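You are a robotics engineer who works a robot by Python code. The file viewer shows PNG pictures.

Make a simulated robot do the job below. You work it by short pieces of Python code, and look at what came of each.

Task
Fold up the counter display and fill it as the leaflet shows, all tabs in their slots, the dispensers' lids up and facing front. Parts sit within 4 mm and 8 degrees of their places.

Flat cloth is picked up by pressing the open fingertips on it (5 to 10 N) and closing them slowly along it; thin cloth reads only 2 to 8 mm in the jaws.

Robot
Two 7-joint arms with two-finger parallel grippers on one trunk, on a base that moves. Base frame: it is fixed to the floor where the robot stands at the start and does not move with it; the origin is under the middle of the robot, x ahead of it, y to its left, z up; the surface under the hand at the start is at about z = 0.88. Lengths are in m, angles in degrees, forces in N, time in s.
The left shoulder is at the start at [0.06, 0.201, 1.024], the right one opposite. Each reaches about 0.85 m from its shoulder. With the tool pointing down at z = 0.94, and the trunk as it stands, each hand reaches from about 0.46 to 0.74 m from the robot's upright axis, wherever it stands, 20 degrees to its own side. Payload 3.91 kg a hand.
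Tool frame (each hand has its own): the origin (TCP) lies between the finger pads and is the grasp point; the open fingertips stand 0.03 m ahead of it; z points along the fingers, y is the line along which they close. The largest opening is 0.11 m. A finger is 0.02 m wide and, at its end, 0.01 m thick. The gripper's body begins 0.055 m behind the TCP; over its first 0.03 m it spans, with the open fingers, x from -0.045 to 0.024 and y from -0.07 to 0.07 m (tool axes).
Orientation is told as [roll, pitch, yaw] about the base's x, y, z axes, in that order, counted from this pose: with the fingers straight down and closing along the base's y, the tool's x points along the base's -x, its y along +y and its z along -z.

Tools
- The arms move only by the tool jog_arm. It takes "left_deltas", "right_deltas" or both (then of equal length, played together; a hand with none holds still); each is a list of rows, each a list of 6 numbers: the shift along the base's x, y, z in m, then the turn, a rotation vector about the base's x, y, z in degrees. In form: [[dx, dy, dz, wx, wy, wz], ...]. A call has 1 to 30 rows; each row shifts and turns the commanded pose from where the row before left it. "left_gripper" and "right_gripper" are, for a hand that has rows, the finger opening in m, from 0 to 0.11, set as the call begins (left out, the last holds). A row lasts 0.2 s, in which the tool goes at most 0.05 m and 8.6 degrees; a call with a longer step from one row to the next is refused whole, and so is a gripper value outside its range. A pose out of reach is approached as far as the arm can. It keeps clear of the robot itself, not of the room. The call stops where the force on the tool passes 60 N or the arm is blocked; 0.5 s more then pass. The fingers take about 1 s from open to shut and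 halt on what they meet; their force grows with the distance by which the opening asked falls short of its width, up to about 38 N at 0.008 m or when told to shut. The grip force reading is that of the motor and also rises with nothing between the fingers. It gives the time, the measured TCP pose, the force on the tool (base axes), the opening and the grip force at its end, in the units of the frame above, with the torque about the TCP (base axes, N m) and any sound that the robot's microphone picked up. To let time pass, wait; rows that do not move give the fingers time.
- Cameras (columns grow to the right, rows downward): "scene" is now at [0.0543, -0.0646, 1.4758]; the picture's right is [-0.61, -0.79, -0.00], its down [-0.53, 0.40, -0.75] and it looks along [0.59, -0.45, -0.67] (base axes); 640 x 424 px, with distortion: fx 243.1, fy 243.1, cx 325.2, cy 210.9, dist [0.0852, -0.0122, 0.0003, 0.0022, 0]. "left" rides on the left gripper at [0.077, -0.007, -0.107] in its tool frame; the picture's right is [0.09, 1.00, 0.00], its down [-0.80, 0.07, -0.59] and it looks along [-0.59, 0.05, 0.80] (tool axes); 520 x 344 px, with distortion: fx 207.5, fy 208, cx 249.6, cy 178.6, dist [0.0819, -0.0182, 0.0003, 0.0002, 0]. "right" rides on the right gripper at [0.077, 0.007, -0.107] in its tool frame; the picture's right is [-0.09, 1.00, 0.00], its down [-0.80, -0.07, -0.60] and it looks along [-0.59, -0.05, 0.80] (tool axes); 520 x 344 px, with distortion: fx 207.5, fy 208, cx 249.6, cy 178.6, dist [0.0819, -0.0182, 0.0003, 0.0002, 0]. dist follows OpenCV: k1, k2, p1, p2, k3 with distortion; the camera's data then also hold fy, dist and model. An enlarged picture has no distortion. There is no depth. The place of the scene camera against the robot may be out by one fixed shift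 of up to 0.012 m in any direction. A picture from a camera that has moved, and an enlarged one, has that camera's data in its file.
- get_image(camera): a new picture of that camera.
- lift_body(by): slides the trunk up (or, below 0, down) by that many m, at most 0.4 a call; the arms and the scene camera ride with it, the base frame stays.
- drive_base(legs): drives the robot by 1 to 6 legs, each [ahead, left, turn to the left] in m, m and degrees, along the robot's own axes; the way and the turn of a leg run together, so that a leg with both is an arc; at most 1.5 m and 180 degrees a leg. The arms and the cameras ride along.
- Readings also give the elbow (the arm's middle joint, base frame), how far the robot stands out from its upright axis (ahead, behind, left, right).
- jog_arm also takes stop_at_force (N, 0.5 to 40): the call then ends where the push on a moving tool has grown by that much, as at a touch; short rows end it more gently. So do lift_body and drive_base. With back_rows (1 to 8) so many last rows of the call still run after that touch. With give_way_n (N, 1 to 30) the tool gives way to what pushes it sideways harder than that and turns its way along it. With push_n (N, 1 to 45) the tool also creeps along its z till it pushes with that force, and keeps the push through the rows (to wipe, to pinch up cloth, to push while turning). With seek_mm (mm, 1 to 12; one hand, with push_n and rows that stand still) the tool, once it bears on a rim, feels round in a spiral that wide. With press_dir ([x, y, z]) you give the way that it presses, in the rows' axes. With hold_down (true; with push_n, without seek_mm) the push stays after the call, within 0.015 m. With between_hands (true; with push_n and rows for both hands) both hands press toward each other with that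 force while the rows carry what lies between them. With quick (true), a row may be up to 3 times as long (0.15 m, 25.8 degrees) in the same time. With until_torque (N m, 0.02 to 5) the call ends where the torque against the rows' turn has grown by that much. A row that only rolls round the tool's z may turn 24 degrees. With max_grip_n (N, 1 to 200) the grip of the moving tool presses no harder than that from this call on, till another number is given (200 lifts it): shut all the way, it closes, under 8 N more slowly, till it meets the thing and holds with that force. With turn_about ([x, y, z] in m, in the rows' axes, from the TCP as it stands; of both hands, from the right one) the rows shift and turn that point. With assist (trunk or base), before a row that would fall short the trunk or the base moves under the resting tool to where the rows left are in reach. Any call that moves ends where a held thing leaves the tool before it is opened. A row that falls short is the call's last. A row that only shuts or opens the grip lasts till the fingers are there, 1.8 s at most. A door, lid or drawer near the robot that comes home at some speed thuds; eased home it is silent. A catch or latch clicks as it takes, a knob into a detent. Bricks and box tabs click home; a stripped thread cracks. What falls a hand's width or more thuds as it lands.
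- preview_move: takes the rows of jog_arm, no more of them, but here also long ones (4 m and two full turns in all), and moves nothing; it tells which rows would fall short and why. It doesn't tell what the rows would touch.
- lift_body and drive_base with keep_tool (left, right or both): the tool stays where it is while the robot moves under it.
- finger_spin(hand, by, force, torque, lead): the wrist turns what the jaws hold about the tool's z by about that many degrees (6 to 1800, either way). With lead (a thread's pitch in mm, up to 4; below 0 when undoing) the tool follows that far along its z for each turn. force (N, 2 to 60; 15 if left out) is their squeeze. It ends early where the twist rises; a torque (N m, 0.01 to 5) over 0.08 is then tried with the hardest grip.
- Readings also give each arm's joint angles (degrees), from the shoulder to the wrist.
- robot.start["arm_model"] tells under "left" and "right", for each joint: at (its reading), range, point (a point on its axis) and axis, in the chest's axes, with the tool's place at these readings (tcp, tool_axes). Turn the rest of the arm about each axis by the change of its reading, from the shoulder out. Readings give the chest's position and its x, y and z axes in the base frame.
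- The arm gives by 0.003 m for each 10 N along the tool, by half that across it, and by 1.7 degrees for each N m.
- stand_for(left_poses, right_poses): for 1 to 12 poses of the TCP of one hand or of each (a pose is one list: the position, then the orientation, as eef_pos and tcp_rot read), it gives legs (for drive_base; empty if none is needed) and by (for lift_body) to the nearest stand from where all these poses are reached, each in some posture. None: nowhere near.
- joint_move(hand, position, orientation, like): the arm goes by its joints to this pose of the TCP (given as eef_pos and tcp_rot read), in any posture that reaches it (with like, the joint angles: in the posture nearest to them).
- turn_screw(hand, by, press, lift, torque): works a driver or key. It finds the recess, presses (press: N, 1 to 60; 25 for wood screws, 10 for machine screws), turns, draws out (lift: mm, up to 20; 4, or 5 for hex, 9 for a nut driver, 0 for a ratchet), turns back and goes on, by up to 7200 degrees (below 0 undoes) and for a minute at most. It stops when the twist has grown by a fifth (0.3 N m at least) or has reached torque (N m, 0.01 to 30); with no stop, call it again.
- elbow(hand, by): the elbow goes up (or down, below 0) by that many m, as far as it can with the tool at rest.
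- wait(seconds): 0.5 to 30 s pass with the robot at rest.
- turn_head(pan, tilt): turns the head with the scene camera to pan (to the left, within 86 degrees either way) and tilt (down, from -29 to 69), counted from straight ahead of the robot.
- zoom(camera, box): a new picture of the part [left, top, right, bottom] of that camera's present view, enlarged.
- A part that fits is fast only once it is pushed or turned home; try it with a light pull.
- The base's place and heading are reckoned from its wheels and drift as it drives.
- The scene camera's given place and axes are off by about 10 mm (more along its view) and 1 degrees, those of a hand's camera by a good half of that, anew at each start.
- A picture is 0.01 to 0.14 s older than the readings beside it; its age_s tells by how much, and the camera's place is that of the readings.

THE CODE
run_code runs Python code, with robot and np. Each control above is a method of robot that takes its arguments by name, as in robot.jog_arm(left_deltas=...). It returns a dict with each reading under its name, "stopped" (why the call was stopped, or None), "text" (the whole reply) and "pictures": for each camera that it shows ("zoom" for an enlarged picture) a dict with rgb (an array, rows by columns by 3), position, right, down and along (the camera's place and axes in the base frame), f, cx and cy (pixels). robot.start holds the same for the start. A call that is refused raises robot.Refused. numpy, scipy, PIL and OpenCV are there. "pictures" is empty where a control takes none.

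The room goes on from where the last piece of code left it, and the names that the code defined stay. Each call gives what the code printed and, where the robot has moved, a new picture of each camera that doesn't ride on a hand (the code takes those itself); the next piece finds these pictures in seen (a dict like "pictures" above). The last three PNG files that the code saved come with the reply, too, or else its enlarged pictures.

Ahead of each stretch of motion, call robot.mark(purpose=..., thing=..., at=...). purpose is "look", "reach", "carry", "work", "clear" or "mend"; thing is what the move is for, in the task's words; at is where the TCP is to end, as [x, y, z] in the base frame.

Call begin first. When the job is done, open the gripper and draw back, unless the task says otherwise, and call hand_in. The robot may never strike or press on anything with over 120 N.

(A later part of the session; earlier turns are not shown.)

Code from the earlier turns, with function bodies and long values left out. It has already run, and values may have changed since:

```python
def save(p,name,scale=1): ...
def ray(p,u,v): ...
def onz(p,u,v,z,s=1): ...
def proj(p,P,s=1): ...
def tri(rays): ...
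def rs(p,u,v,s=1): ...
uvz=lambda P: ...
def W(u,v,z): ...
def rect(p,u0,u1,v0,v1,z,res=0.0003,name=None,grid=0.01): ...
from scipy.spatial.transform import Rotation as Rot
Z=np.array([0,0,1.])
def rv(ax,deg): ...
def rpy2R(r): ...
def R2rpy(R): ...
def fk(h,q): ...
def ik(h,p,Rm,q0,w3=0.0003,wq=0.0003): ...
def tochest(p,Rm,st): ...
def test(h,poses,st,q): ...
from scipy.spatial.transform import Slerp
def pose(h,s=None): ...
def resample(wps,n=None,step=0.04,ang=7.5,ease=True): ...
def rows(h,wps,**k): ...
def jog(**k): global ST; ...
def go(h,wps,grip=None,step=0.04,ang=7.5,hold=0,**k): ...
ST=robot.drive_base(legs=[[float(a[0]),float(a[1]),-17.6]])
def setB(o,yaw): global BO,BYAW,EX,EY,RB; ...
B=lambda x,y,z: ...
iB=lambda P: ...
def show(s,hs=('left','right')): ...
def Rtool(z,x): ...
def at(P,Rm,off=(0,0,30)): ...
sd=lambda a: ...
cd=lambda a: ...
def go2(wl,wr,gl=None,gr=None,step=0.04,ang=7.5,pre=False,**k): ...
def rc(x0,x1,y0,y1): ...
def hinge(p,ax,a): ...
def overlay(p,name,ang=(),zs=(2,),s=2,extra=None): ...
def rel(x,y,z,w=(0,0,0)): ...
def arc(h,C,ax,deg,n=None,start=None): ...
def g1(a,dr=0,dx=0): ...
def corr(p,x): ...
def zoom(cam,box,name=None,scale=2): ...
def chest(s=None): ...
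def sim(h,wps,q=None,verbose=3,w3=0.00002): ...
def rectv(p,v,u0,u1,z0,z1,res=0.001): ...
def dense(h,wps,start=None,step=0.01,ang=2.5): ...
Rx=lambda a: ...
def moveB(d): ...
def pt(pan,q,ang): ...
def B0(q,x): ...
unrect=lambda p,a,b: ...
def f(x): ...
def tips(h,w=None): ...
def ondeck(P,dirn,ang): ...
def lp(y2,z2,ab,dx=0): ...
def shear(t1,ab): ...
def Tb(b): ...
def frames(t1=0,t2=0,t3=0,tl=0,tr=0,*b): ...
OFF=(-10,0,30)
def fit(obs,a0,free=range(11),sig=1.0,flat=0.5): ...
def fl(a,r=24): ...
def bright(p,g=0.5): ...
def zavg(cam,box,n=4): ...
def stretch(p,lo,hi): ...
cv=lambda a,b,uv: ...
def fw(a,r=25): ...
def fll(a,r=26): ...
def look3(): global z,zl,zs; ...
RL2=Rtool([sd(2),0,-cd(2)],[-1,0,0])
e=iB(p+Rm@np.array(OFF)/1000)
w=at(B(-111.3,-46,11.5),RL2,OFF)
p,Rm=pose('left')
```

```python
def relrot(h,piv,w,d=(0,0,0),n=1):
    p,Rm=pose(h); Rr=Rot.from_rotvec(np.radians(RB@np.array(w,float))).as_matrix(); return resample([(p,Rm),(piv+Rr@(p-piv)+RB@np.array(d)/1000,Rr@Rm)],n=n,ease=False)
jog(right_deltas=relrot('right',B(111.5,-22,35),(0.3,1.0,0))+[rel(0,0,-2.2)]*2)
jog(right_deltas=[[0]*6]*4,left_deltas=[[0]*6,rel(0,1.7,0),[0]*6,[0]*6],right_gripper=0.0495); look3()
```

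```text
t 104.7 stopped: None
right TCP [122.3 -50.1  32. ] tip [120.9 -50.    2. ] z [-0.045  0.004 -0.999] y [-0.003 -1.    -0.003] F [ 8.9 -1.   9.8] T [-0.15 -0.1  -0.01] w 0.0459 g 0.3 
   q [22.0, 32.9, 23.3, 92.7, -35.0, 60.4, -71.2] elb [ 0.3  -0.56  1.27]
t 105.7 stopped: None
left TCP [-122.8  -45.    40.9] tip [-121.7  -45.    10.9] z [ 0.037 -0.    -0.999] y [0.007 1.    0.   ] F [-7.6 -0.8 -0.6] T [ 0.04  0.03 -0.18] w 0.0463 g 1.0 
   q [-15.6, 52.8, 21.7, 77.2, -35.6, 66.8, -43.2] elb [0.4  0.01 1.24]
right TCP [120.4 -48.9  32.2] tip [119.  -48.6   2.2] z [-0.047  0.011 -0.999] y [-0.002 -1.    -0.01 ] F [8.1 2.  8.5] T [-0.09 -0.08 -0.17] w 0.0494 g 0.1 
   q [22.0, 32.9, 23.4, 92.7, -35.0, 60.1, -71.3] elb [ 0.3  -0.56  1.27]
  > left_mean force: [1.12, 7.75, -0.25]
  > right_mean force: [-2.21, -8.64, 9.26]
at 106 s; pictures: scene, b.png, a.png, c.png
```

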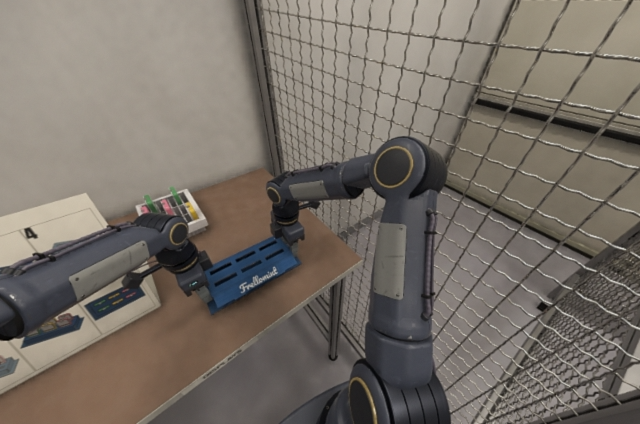

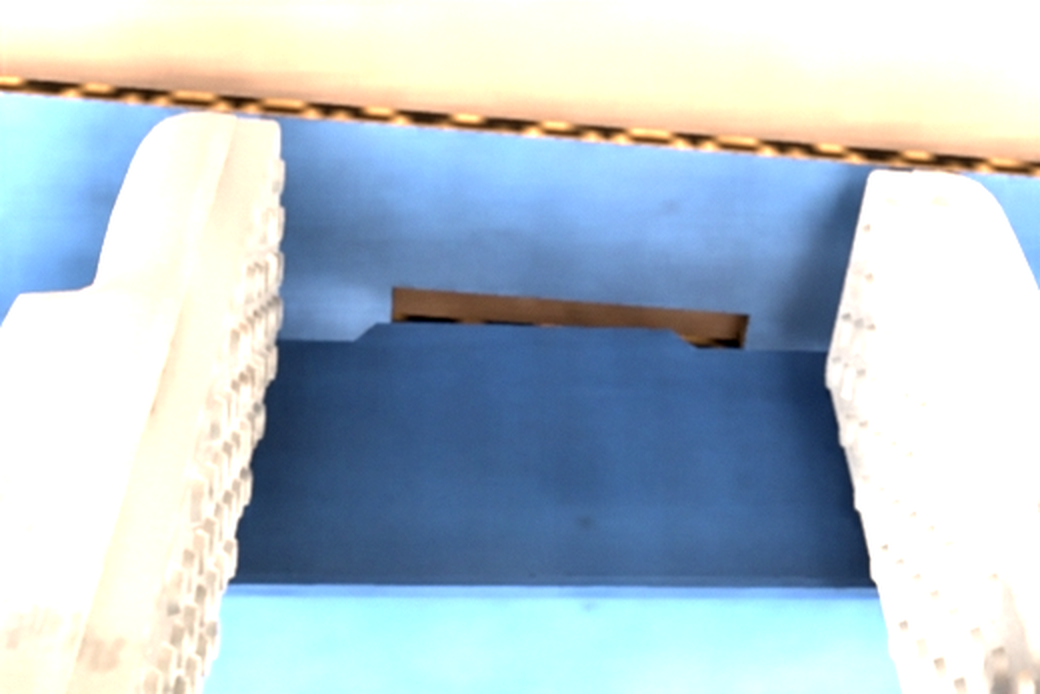

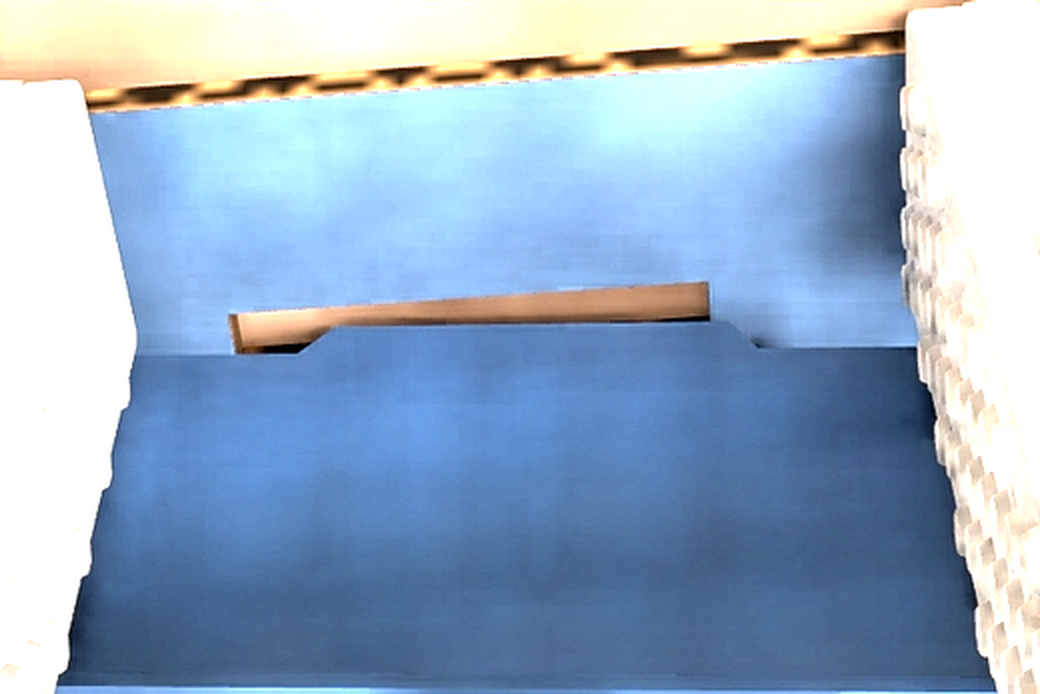

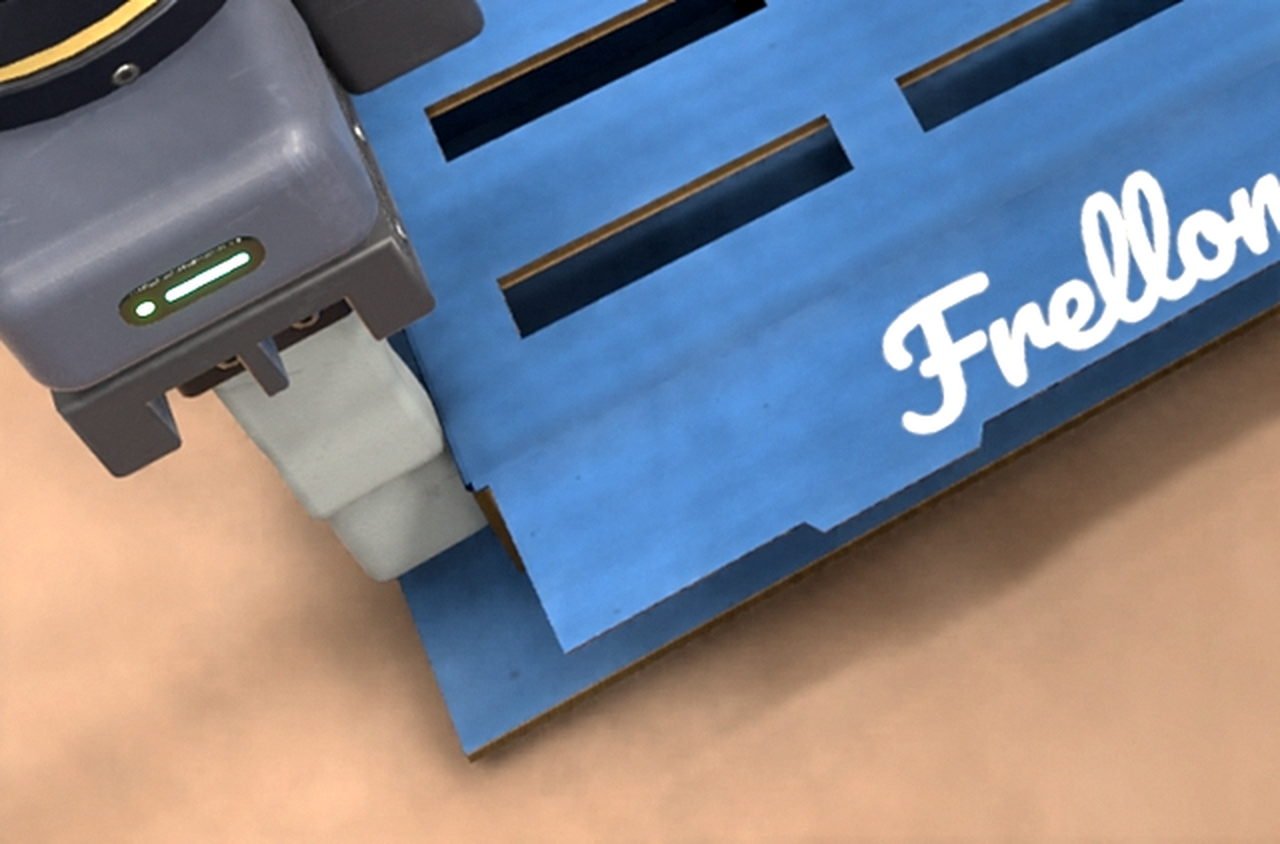

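```python
p,Rm=pose('right'); E=p+Rm@np.array(OFF)/1000
robot.mark(purpose='work',thing='counter display, both side tabs into their slots',at=(pose('left')[0]-Z*0.006).tolist())
r1=relrot('right',E,(0,2.5,0),(0,0,-3),n=2)
l1=relrot('left',B(0,2,33),(5,0,0),(0,0.7,-1.0),n=5)
jog(right_deltas=r1+[[0]*6]*8,left_deltas=[[0]*6]*2+l1+[[0]*6]*3); look3()
```

```text
t 107.8 stopped: None
left TCP [-123.1  -46.3   36.1] tip [-121.9  -43.8    6.2] z [ 0.039  0.082 -0.996] y [0.007 0.997 0.082] F [-7.  -0.3  1.5] T [-0.08  0.05 -0.16] w 0.0461 g 0.2 
   q [-16.5, 51.1, 20.3, 81.4, -38.8, 61.0, -40.4] elb [0.39 0.01 1.25]
right TCP [121.7 -48.8  32.4] tip [119.2 -48.6   2.5] z [-0.084  0.007 -0.996] y [-0.    -1.    -0.007] F [ 8.   0.7 16.9] T [-0.31 -0.28  0.02] w 0.0494 g 0.1 
   q [23.7, 33.1, 24.3, 92.1, -33.1, 60.1, -73.5] elb [ 0.3  -0.56  1.26]
  > left_mean force: [2.25, 7.83, 1.81]
  > right_mean force: [-1.95, -7.56, 17.31]
at 108 s; pictures: scene, b.png, a.png, c.png
```

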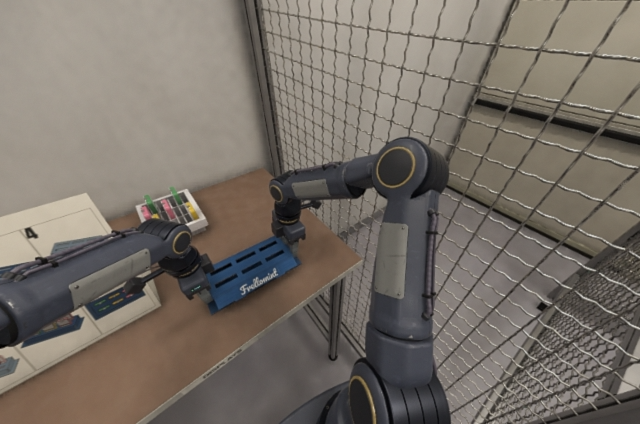

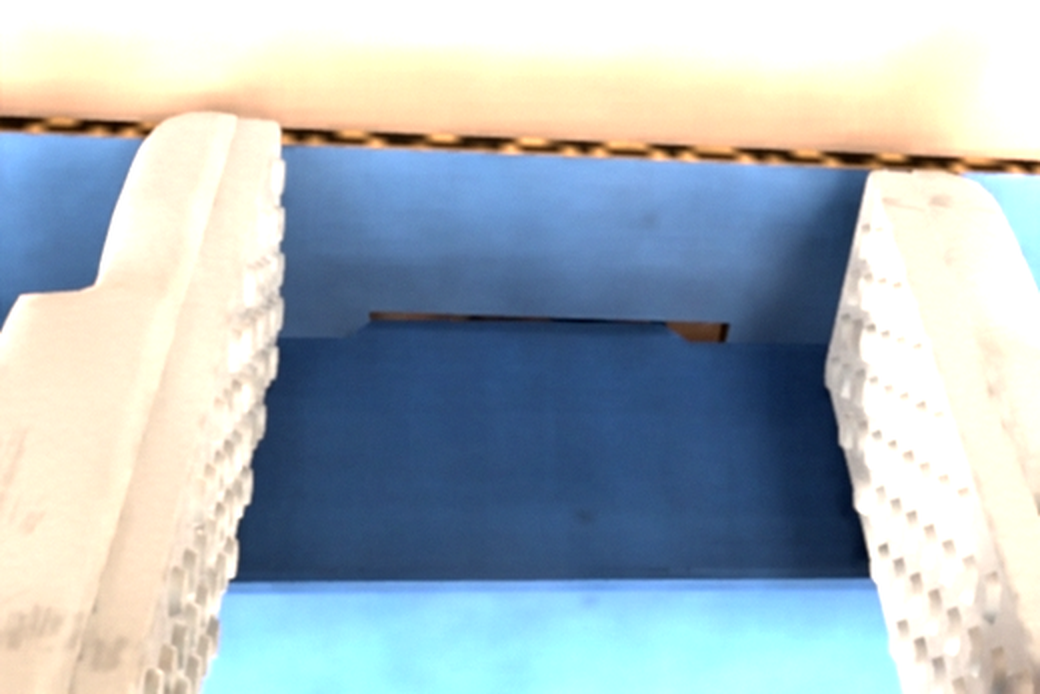

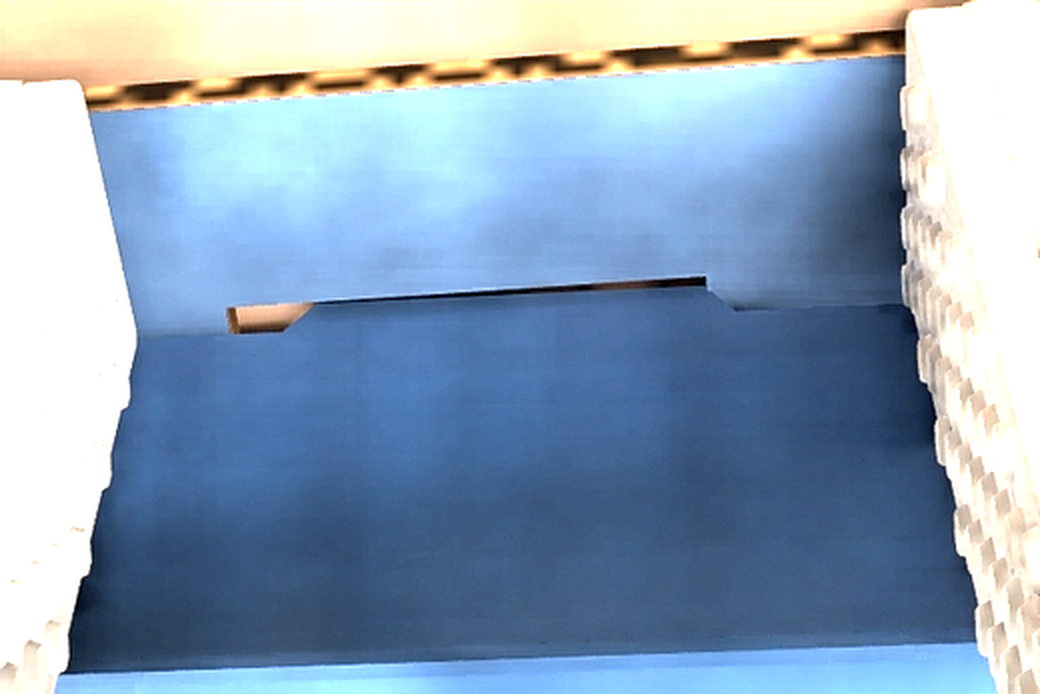

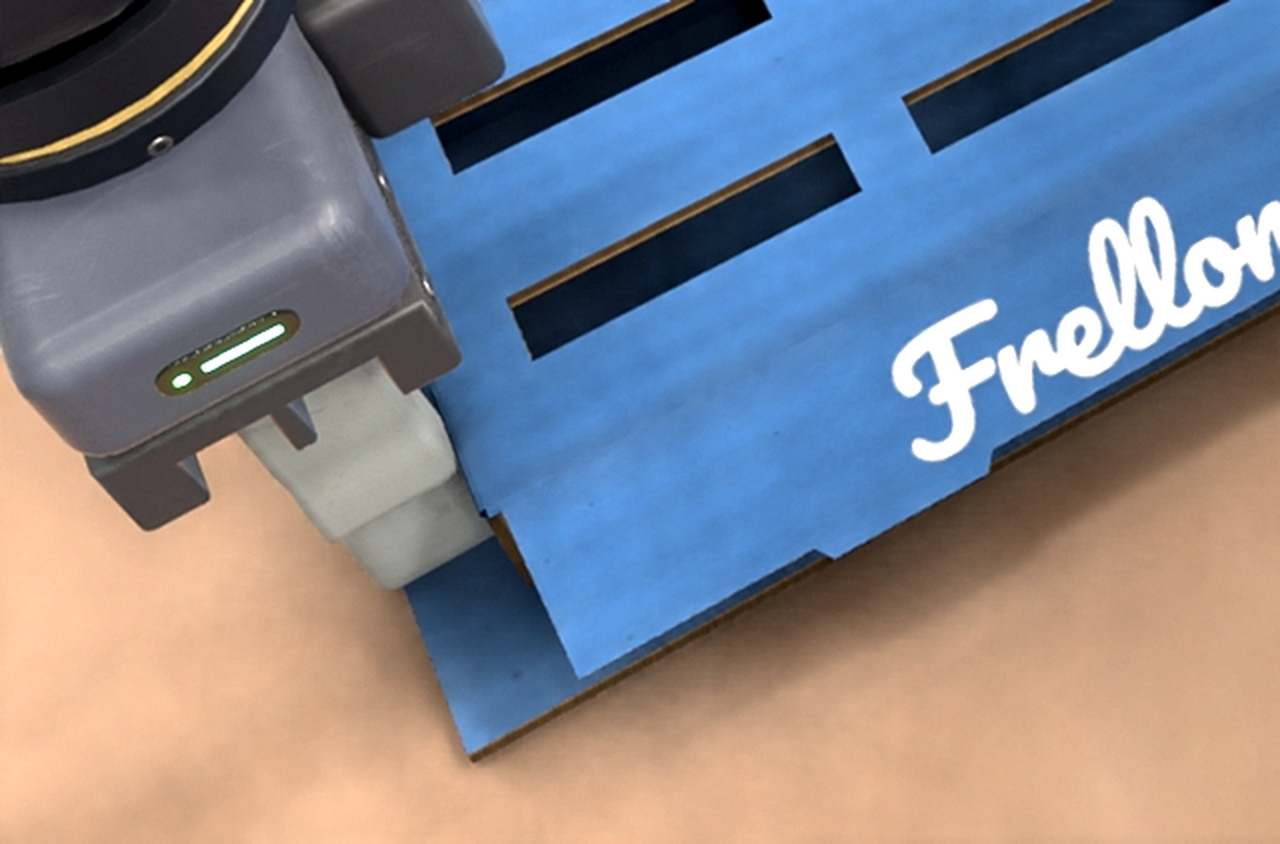

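```python
jog(left_deltas=[rel(0.2,1.0,0),rel(0.2,1.0,-0.2),rel(0,0.8,-0.6)]+[[0]*6]*3); show(ST,['right']); look3()
```

```text
t 109.1 stopped: None
left TCP [-122.8  -43.1   37. ] tip [-121.6  -40.7    7.1] z [ 0.039  0.08  -0.996] y [0.012 0.997 0.08 ] F [-8.6 -2.2  2.5] T [-0.05  0.04 -0.31] w 0.0463 g 0.8 
   q [-16.5, 51.5, 20.3, 80.7, -38.8, 61.3, -40.9] elb [0.39 0.   1.25]
  > left_mean force: [0.64, 9.28, 1.89]
  > right_mean force: [-2.5, -7.66, 17.21]
t 109.1 stopped: None
right TCP [121.9 -49.   32.5] tip [119.3 -48.7   2.6] z [-0.084  0.009 -0.996] y [-0.002 -1.    -0.009] F [ 8.4  1.7 17. ] T [-0.29 -0.3  -0.06] w 0.0494 g 0.1 
   q [23.7, 33.1, 24.3, 92.1, -33.1, 60.0, -73.4] elb [ 0.3  -0.57  1.26]
  > left_mean force: [0.64, 9.28, 1.89]
  > right_mean force: [-2.5, -7.66, 17.21]
at 109 s; pictures: scene, b.png, a.png, c.png
```

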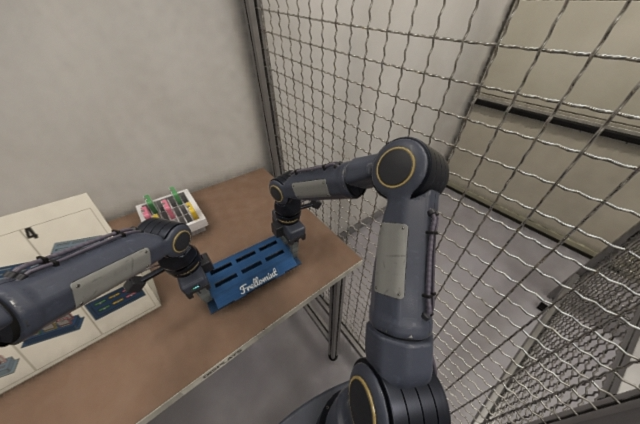

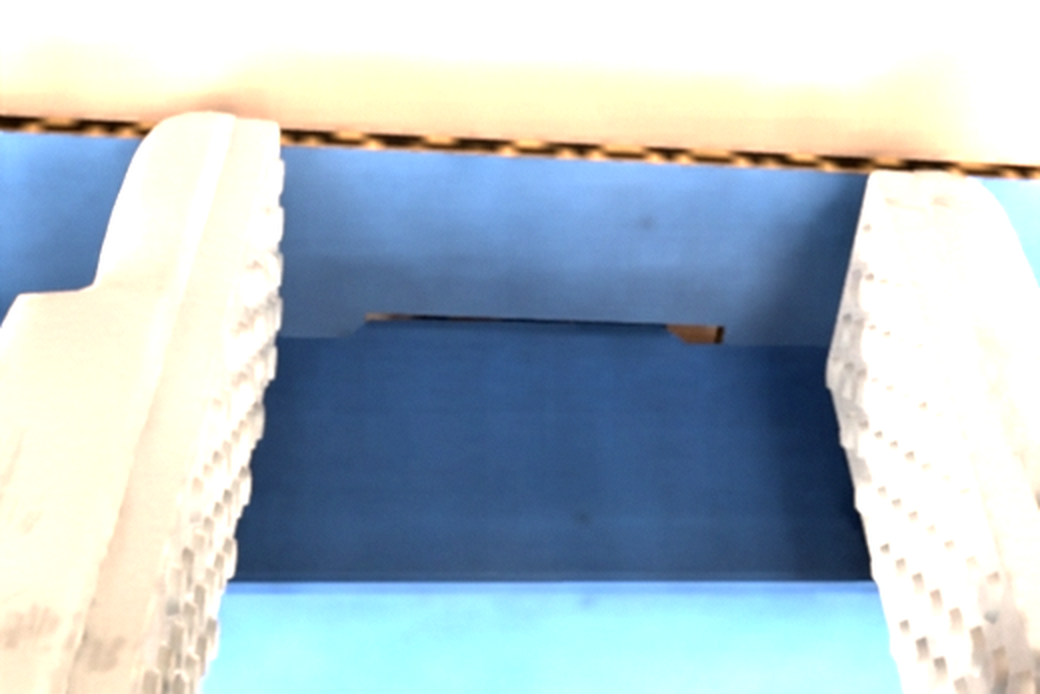

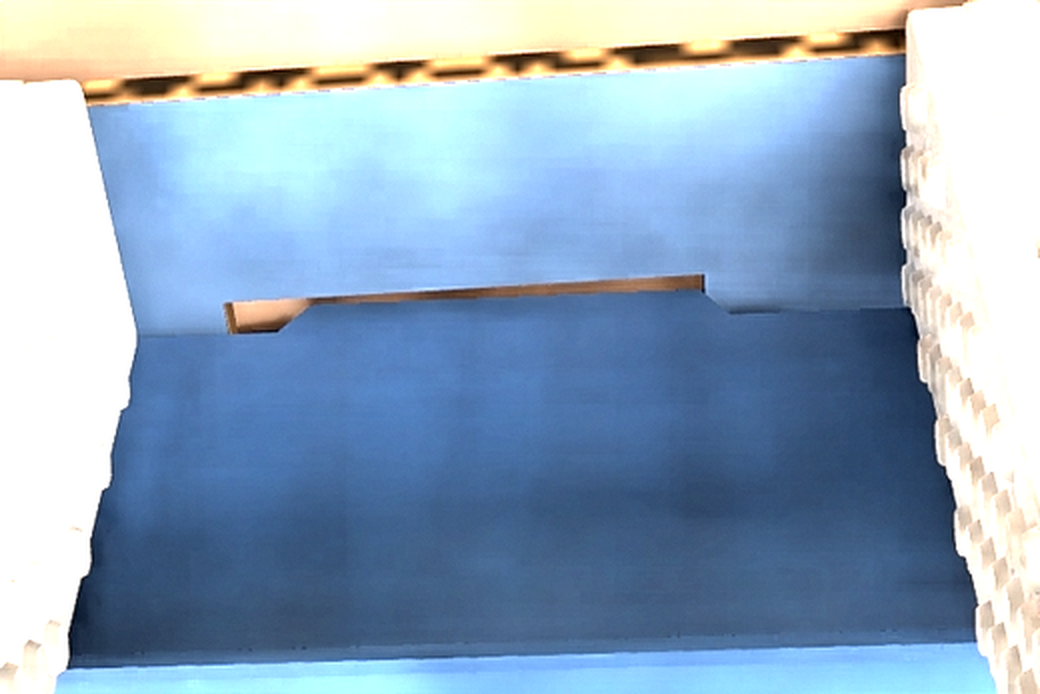

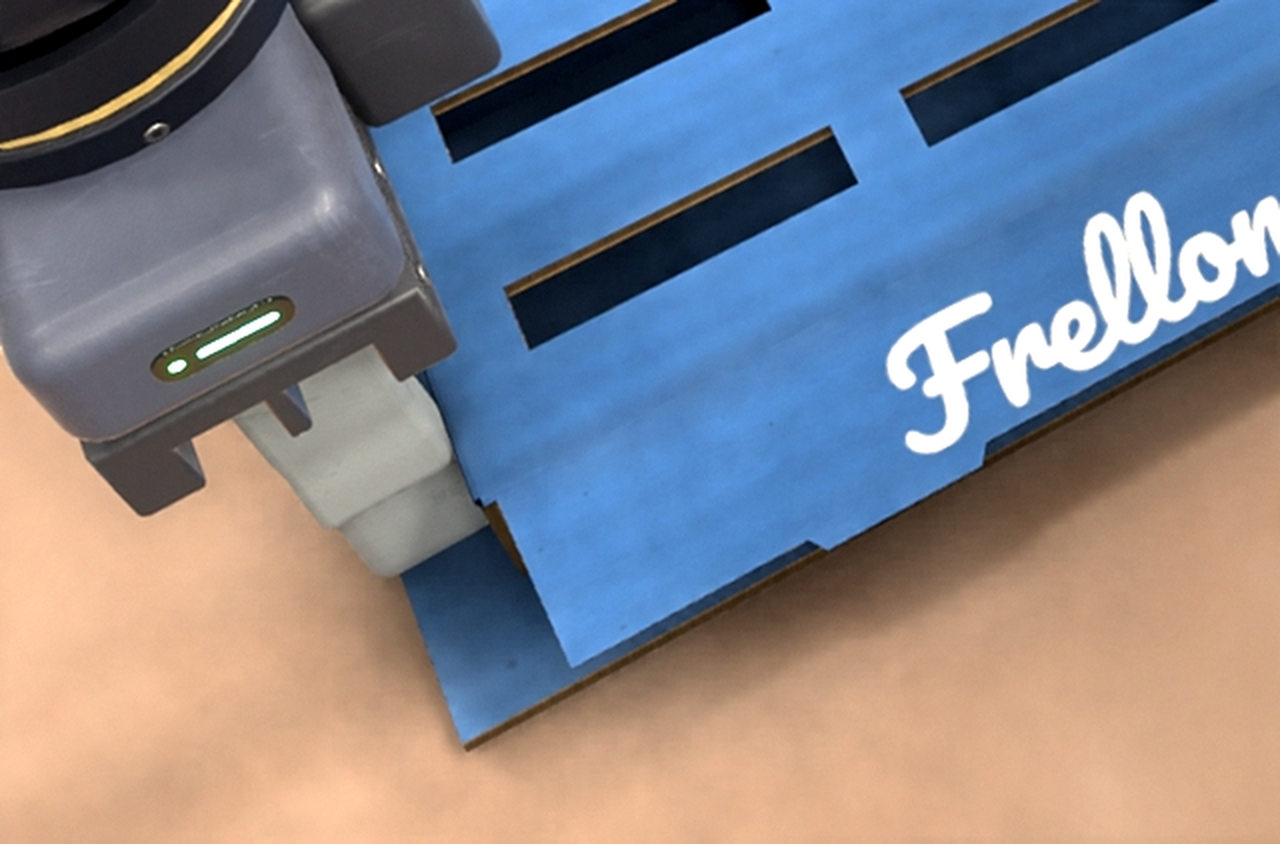

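```python
jog(left_deltas=[rel(0.2,0.3,1.0),rel(0,0.8,0),rel(0,0.6,0),[0]*6,[0]*6],right_deltas=[[0]*6]*5,right_gripper=0.055)
look3()
```

```text
t 110.2 stopped: None
left TCP [-122.2  -41.3   35.7] tip [-121.1  -38.9    5.8] z [ 0.038  0.081 -0.996] y [0.012 0.997 0.082] F [-8.3 -3.3  1.2] T [-0.07  0.07 -0.32] w 0.0462 g 1.4 
   q [-16.5, 51.7, 20.3, 80.2, -38.7, 61.6, -41.2] elb [0.39 0.01 1.25]
right TCP [124.1 -47.4  33.2] tip [121.3 -47.1   3.3] z [-0.091  0.011 -0.996] y [-0.002 -1.    -0.01 ] F [ 8.3  2.6 16.4] T [-0.26 -0.27 -0.17] w 0.0554 g 0.0 
   q [24.0, 33.1, 24.5, 92.0, -32.7, 59.9, -73.8] elb [ 0.3  -0.57  1.27]
  > left_mean force: [0.02, 9.26, 0.37]
  > right_mean force: [-0.07, -9.05, 16.49]
at 110 s; pictures: scene, b.png, a.png, c.png
```

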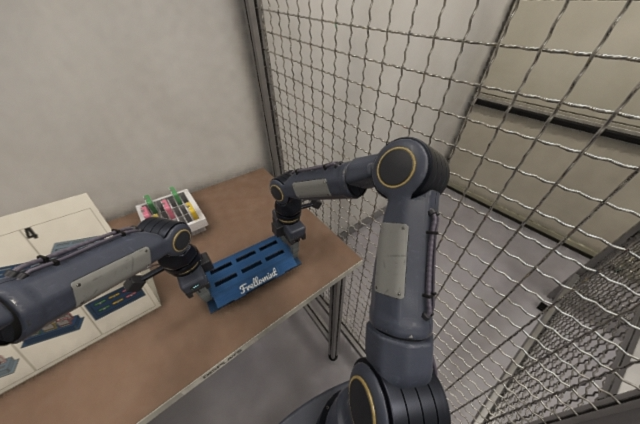

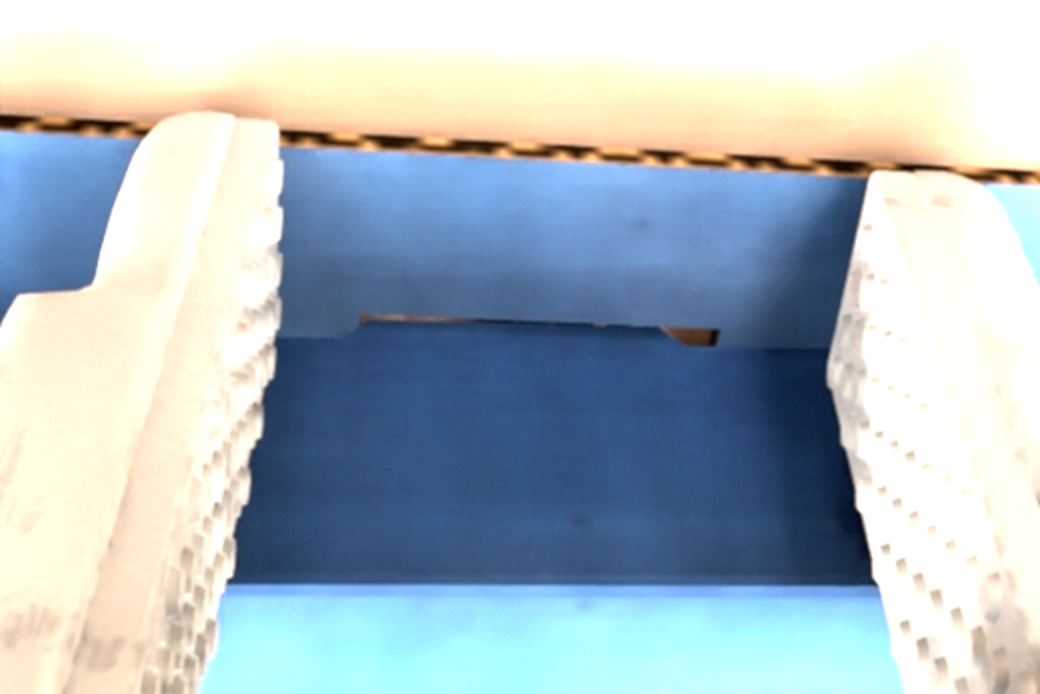

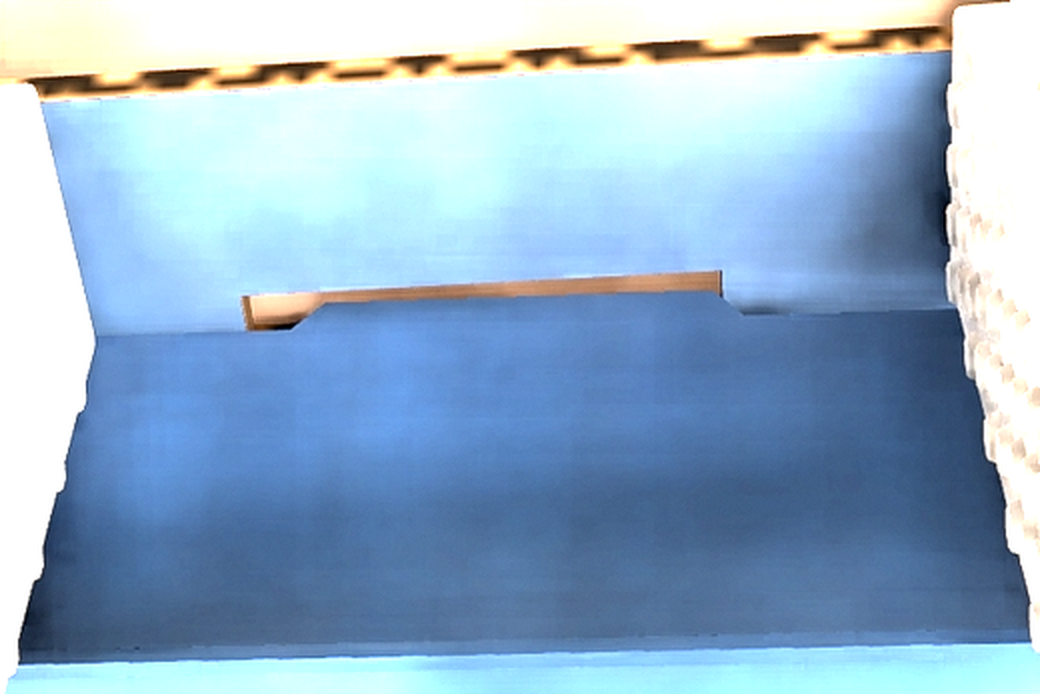

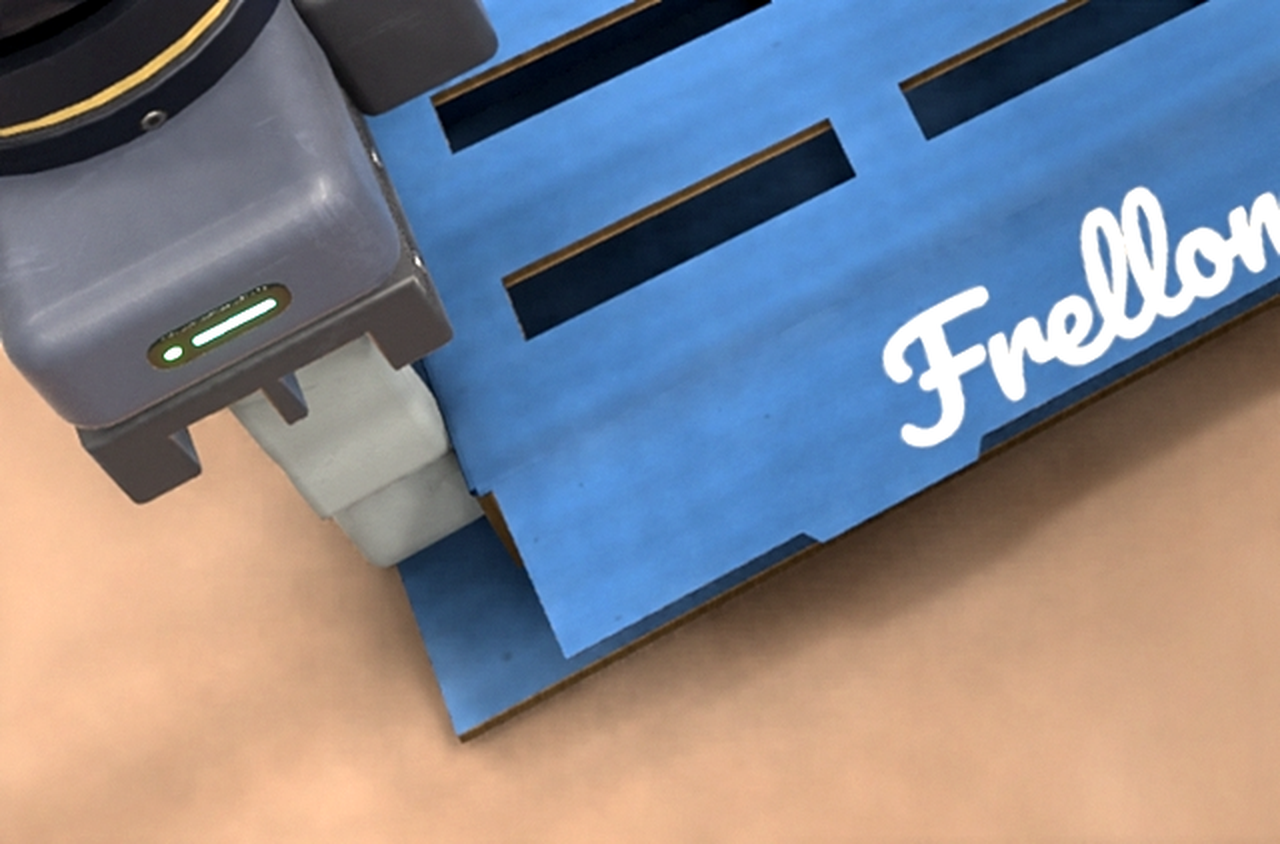

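```python
RL=Rtool([sd(15),0,-cd(15)],[-1,0,0]); RL1=rv(Z,-0.5)@rv(EX,-2)@RL
rib=B(-70,-48,35.5); hov=at(rib-RL1[:,2]*0.012,RL1)
robot.mark(purpose='reach',thing='counter display, rib of the deck',at=hov[0].tolist())
jog(left_deltas=[rel(-1.5,-0.8,-1.0),rel(-2,-0.8,-0.6),rel(-3,0,0),rel(-4,0,5)],right_deltas=[rel(1.0,0,0),rel(1.0,0,0),[0]*6,[0]*6])
zl0=zoom('left',[190,125,310,205]); save(stretch(zl0,5,80),'c.png',2)
p,Rm=pose('left'); sp=Slerp([0,1],Rot.from_matrix([Rm,RL1]))
go('left',[at(B(-130,-45,48),sp(0.4).as_matrix()),at(B(-105,-48,56),sp(0.85).as_matrix()),hov],grip=0.034,step=0.025)
A10=np.array([92,86,31,90,90,-2,1.5,0.4,0,0,-0.5])
zl=zoom('left',[170,60,350,200]); overlay(bright(zl,0.7),'b.png',A10,zs=(0,),extra=tips('left')+[ondeck(P,pose('left')[1][:,2],A10) for P in tips('left')])
z=zoom('right',[205,140,292,198]); save(stretch(z,5,80),'a.png',2)
```

```text
t 111.3 stopped: None
left TCP [-129.9  -42.4   39. ] tip [-128.6  -39.8    9.1] z [ 0.044  0.085 -0.995] y [0.005 0.996 0.085] F [-0.  -0.2 -0.1] T [-0.    0.01 -0.02] w 0.0461 g 0.0 
   q [-15.7, 50.4, 20.3, 81.5, -38.5, 61.0, -41.3] elb [0.39 0.01 1.25]
right TCP [123.9 -47.5  33.1] tip [121.  -47.2   3.2] z [-0.096  0.01  -0.995] y [ 0.005 -1.    -0.01 ] F [ 3.6  2.8 15.7] T [-0.3  -0.14 -0.06] w 0.0554 g 0.1 
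   q [24.2, 33.1, 24.7, 92.1, -32.5, 59.8, -74.3] elb [ 0.3  -0.57  1.27]
t 112.9 stopped: None
left TCP [-80.7 -47.7  76.2] tip [-73.1 -48.8  47.2] z [ 0.255 -0.037 -0.966] y [ 0.006  0.999 -0.037] F [-0.2 -0.3  0.5] T [0.   0.   0.01] w 0.0341 g 0.1 
   q [-13.3, 52.3, 27.5, 73.8, -27.3, 65.3, -46.5] elb [0.4  0.02 1.24]
at 113 s; pictures: scene, c.png, b.png, a.png
```

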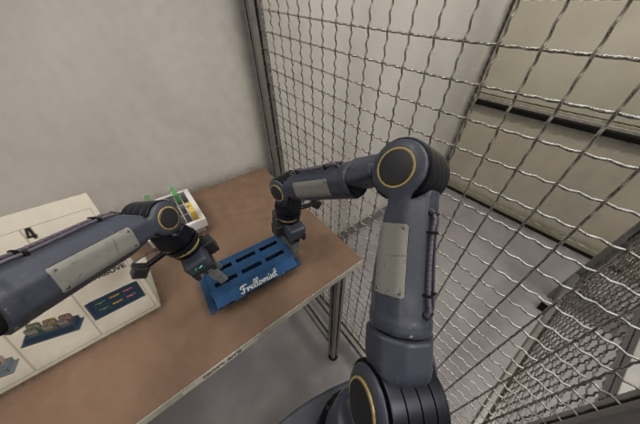

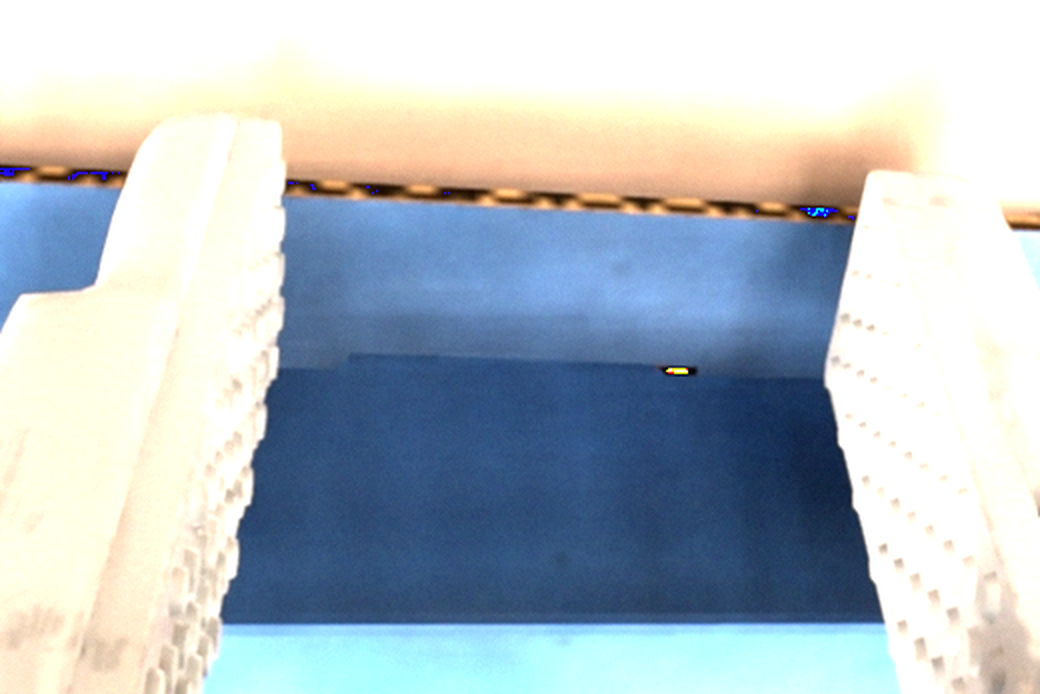

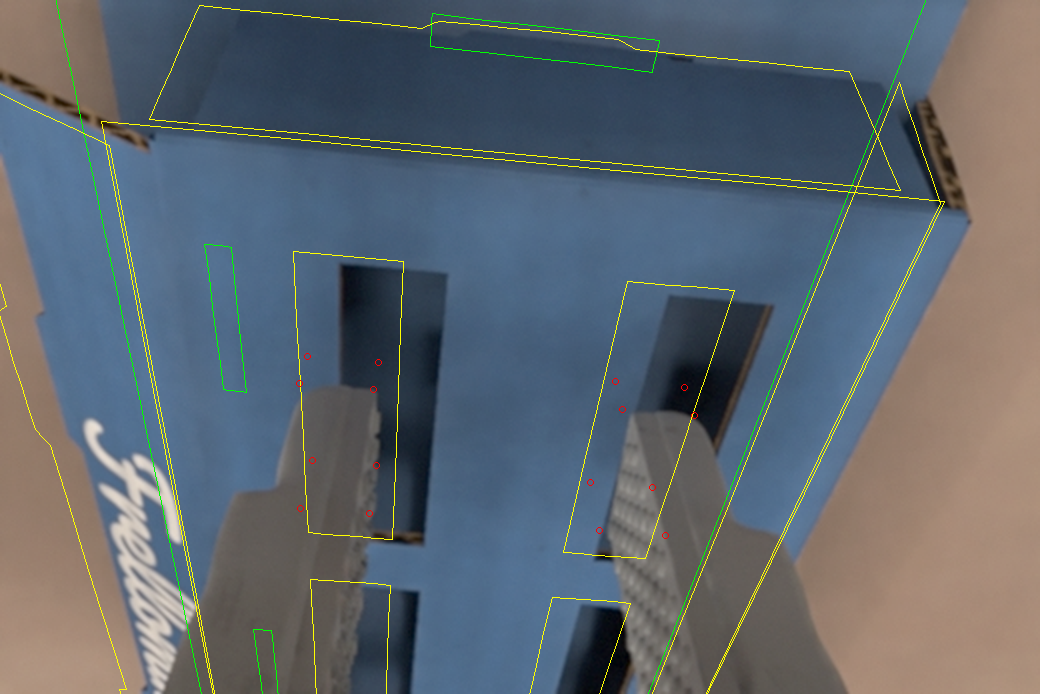

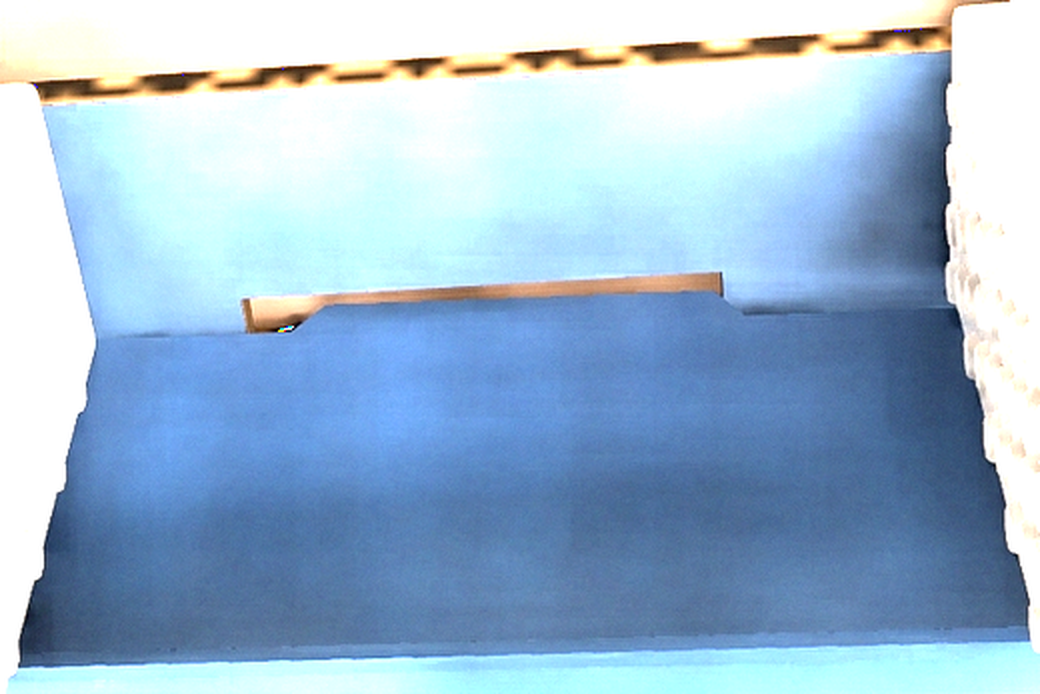

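```python
def stretch(p,lo,hi):
    q=dict(p); q['rgb']=(255*np.clip((p['rgb'].astype(float)-lo)/(hi-lo),0,1)).astype(np.uint8); return q
AL=fit([(zl,'deck',(-95.7,111.2,0),(338,263)),(zl,'deck',(-95.7,96.8,0),(448,273)),(zl,'deck',(-95.7,67.2,0),(668,294)),(zl,'deck',(-95.7,52.8,0),(774,304)),(zl,'deck',(-40.3,96.8,0),(423,546)),(zl,'deck',(-40.3,67.2,0),(594,559)),(zl,'deck',(-27.7,96.8,0),(419,591)),(zl,'deck',(-27.7,67.2,0),(586,604))],A10,free=[5,6,7,10],sig=0.01,flat=0)
rb=pt('deck',(-66,82,0),AL); print(rb)
RL1=rv(Z,AL[10])@rv(EX,-2)@RL; rib=B(*(rb+[0,-0.7,0]))
w=[at(rib-RL1[:,2]*0.008,RL1),at(rib+RL1[:,2]*0.013,RL1)]
robot.mark(purpose='reach',thing='counter display, rib of the deck',at=w[-1][0].tolist())
go('left',w,step=0.005,stop_at_force=2.5)
if not ST['stopped']: jog(left_deltas=[[0]*6],left_gripper=0.015,max_grip_n=35)
zl=zoom('left',[170,60,350,200]); overlay(bright(zl,0.7),'b.png',AL,zs=(0,))
z=zoom('right',[205,140,292,198]); save(stretch(z,5,80),'a.png',2)
zs=zavg('scene',[190,230,320,330],2); overlay(bright(zs,0.8),'c.png',AL,zs=(0,))
```

```text
angles [92. 86. 31. 90. 90.] base [-0.62  7.02  0.23  0.    0.   -0.63] offs [ 0.  0. -0.] 
res mm [-0.  -0.  -0.1 -0.   0.1 -0.1  0.1 -0.2  0.3  0.1  0.   0.1  0.4  0.1 -0.7 -0. ]
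[-66.7127 -42.9413  36.1032]
t 114.7 stopped: None
left TCP [-70.8 -44.   53. ] tip [-63.  -44.9  24.1] z [ 0.26  -0.031 -0.965] y [ 0.008  1.    -0.03 ] F [-0.8 -0.2 -0.5] T [-0.05  0.02  0.01] w 0.0341 g 0.0 
   q [-13.7, 55.1, 26.6, 73.6, -28.2, 62.3, -46.2] elb [0.41 0.01 1.22]
t 115.5 stopped: None
left TCP [-70.9 -44.1  53.4] tip [-63.1 -45.2  24.5] z [ 0.26  -0.037 -0.965] y [ 0.017  0.999 -0.034] F [-1.2 -2.   1.2] T [ 0.02 -0.13 -0.04] w 0.0281 g 38.3 
   q [-13.7, 55.3, 26.8, 73.3, -28.2, 62.7, -46.8] elb [0.41 0.01 1.23]
  > left_mean force: [-0.4, 0.16, -0.15]
  > right_mean force: [1.11, -2.16, 16.36]
at 116 s; pictures: scene, b.png, a.png, c.png
```

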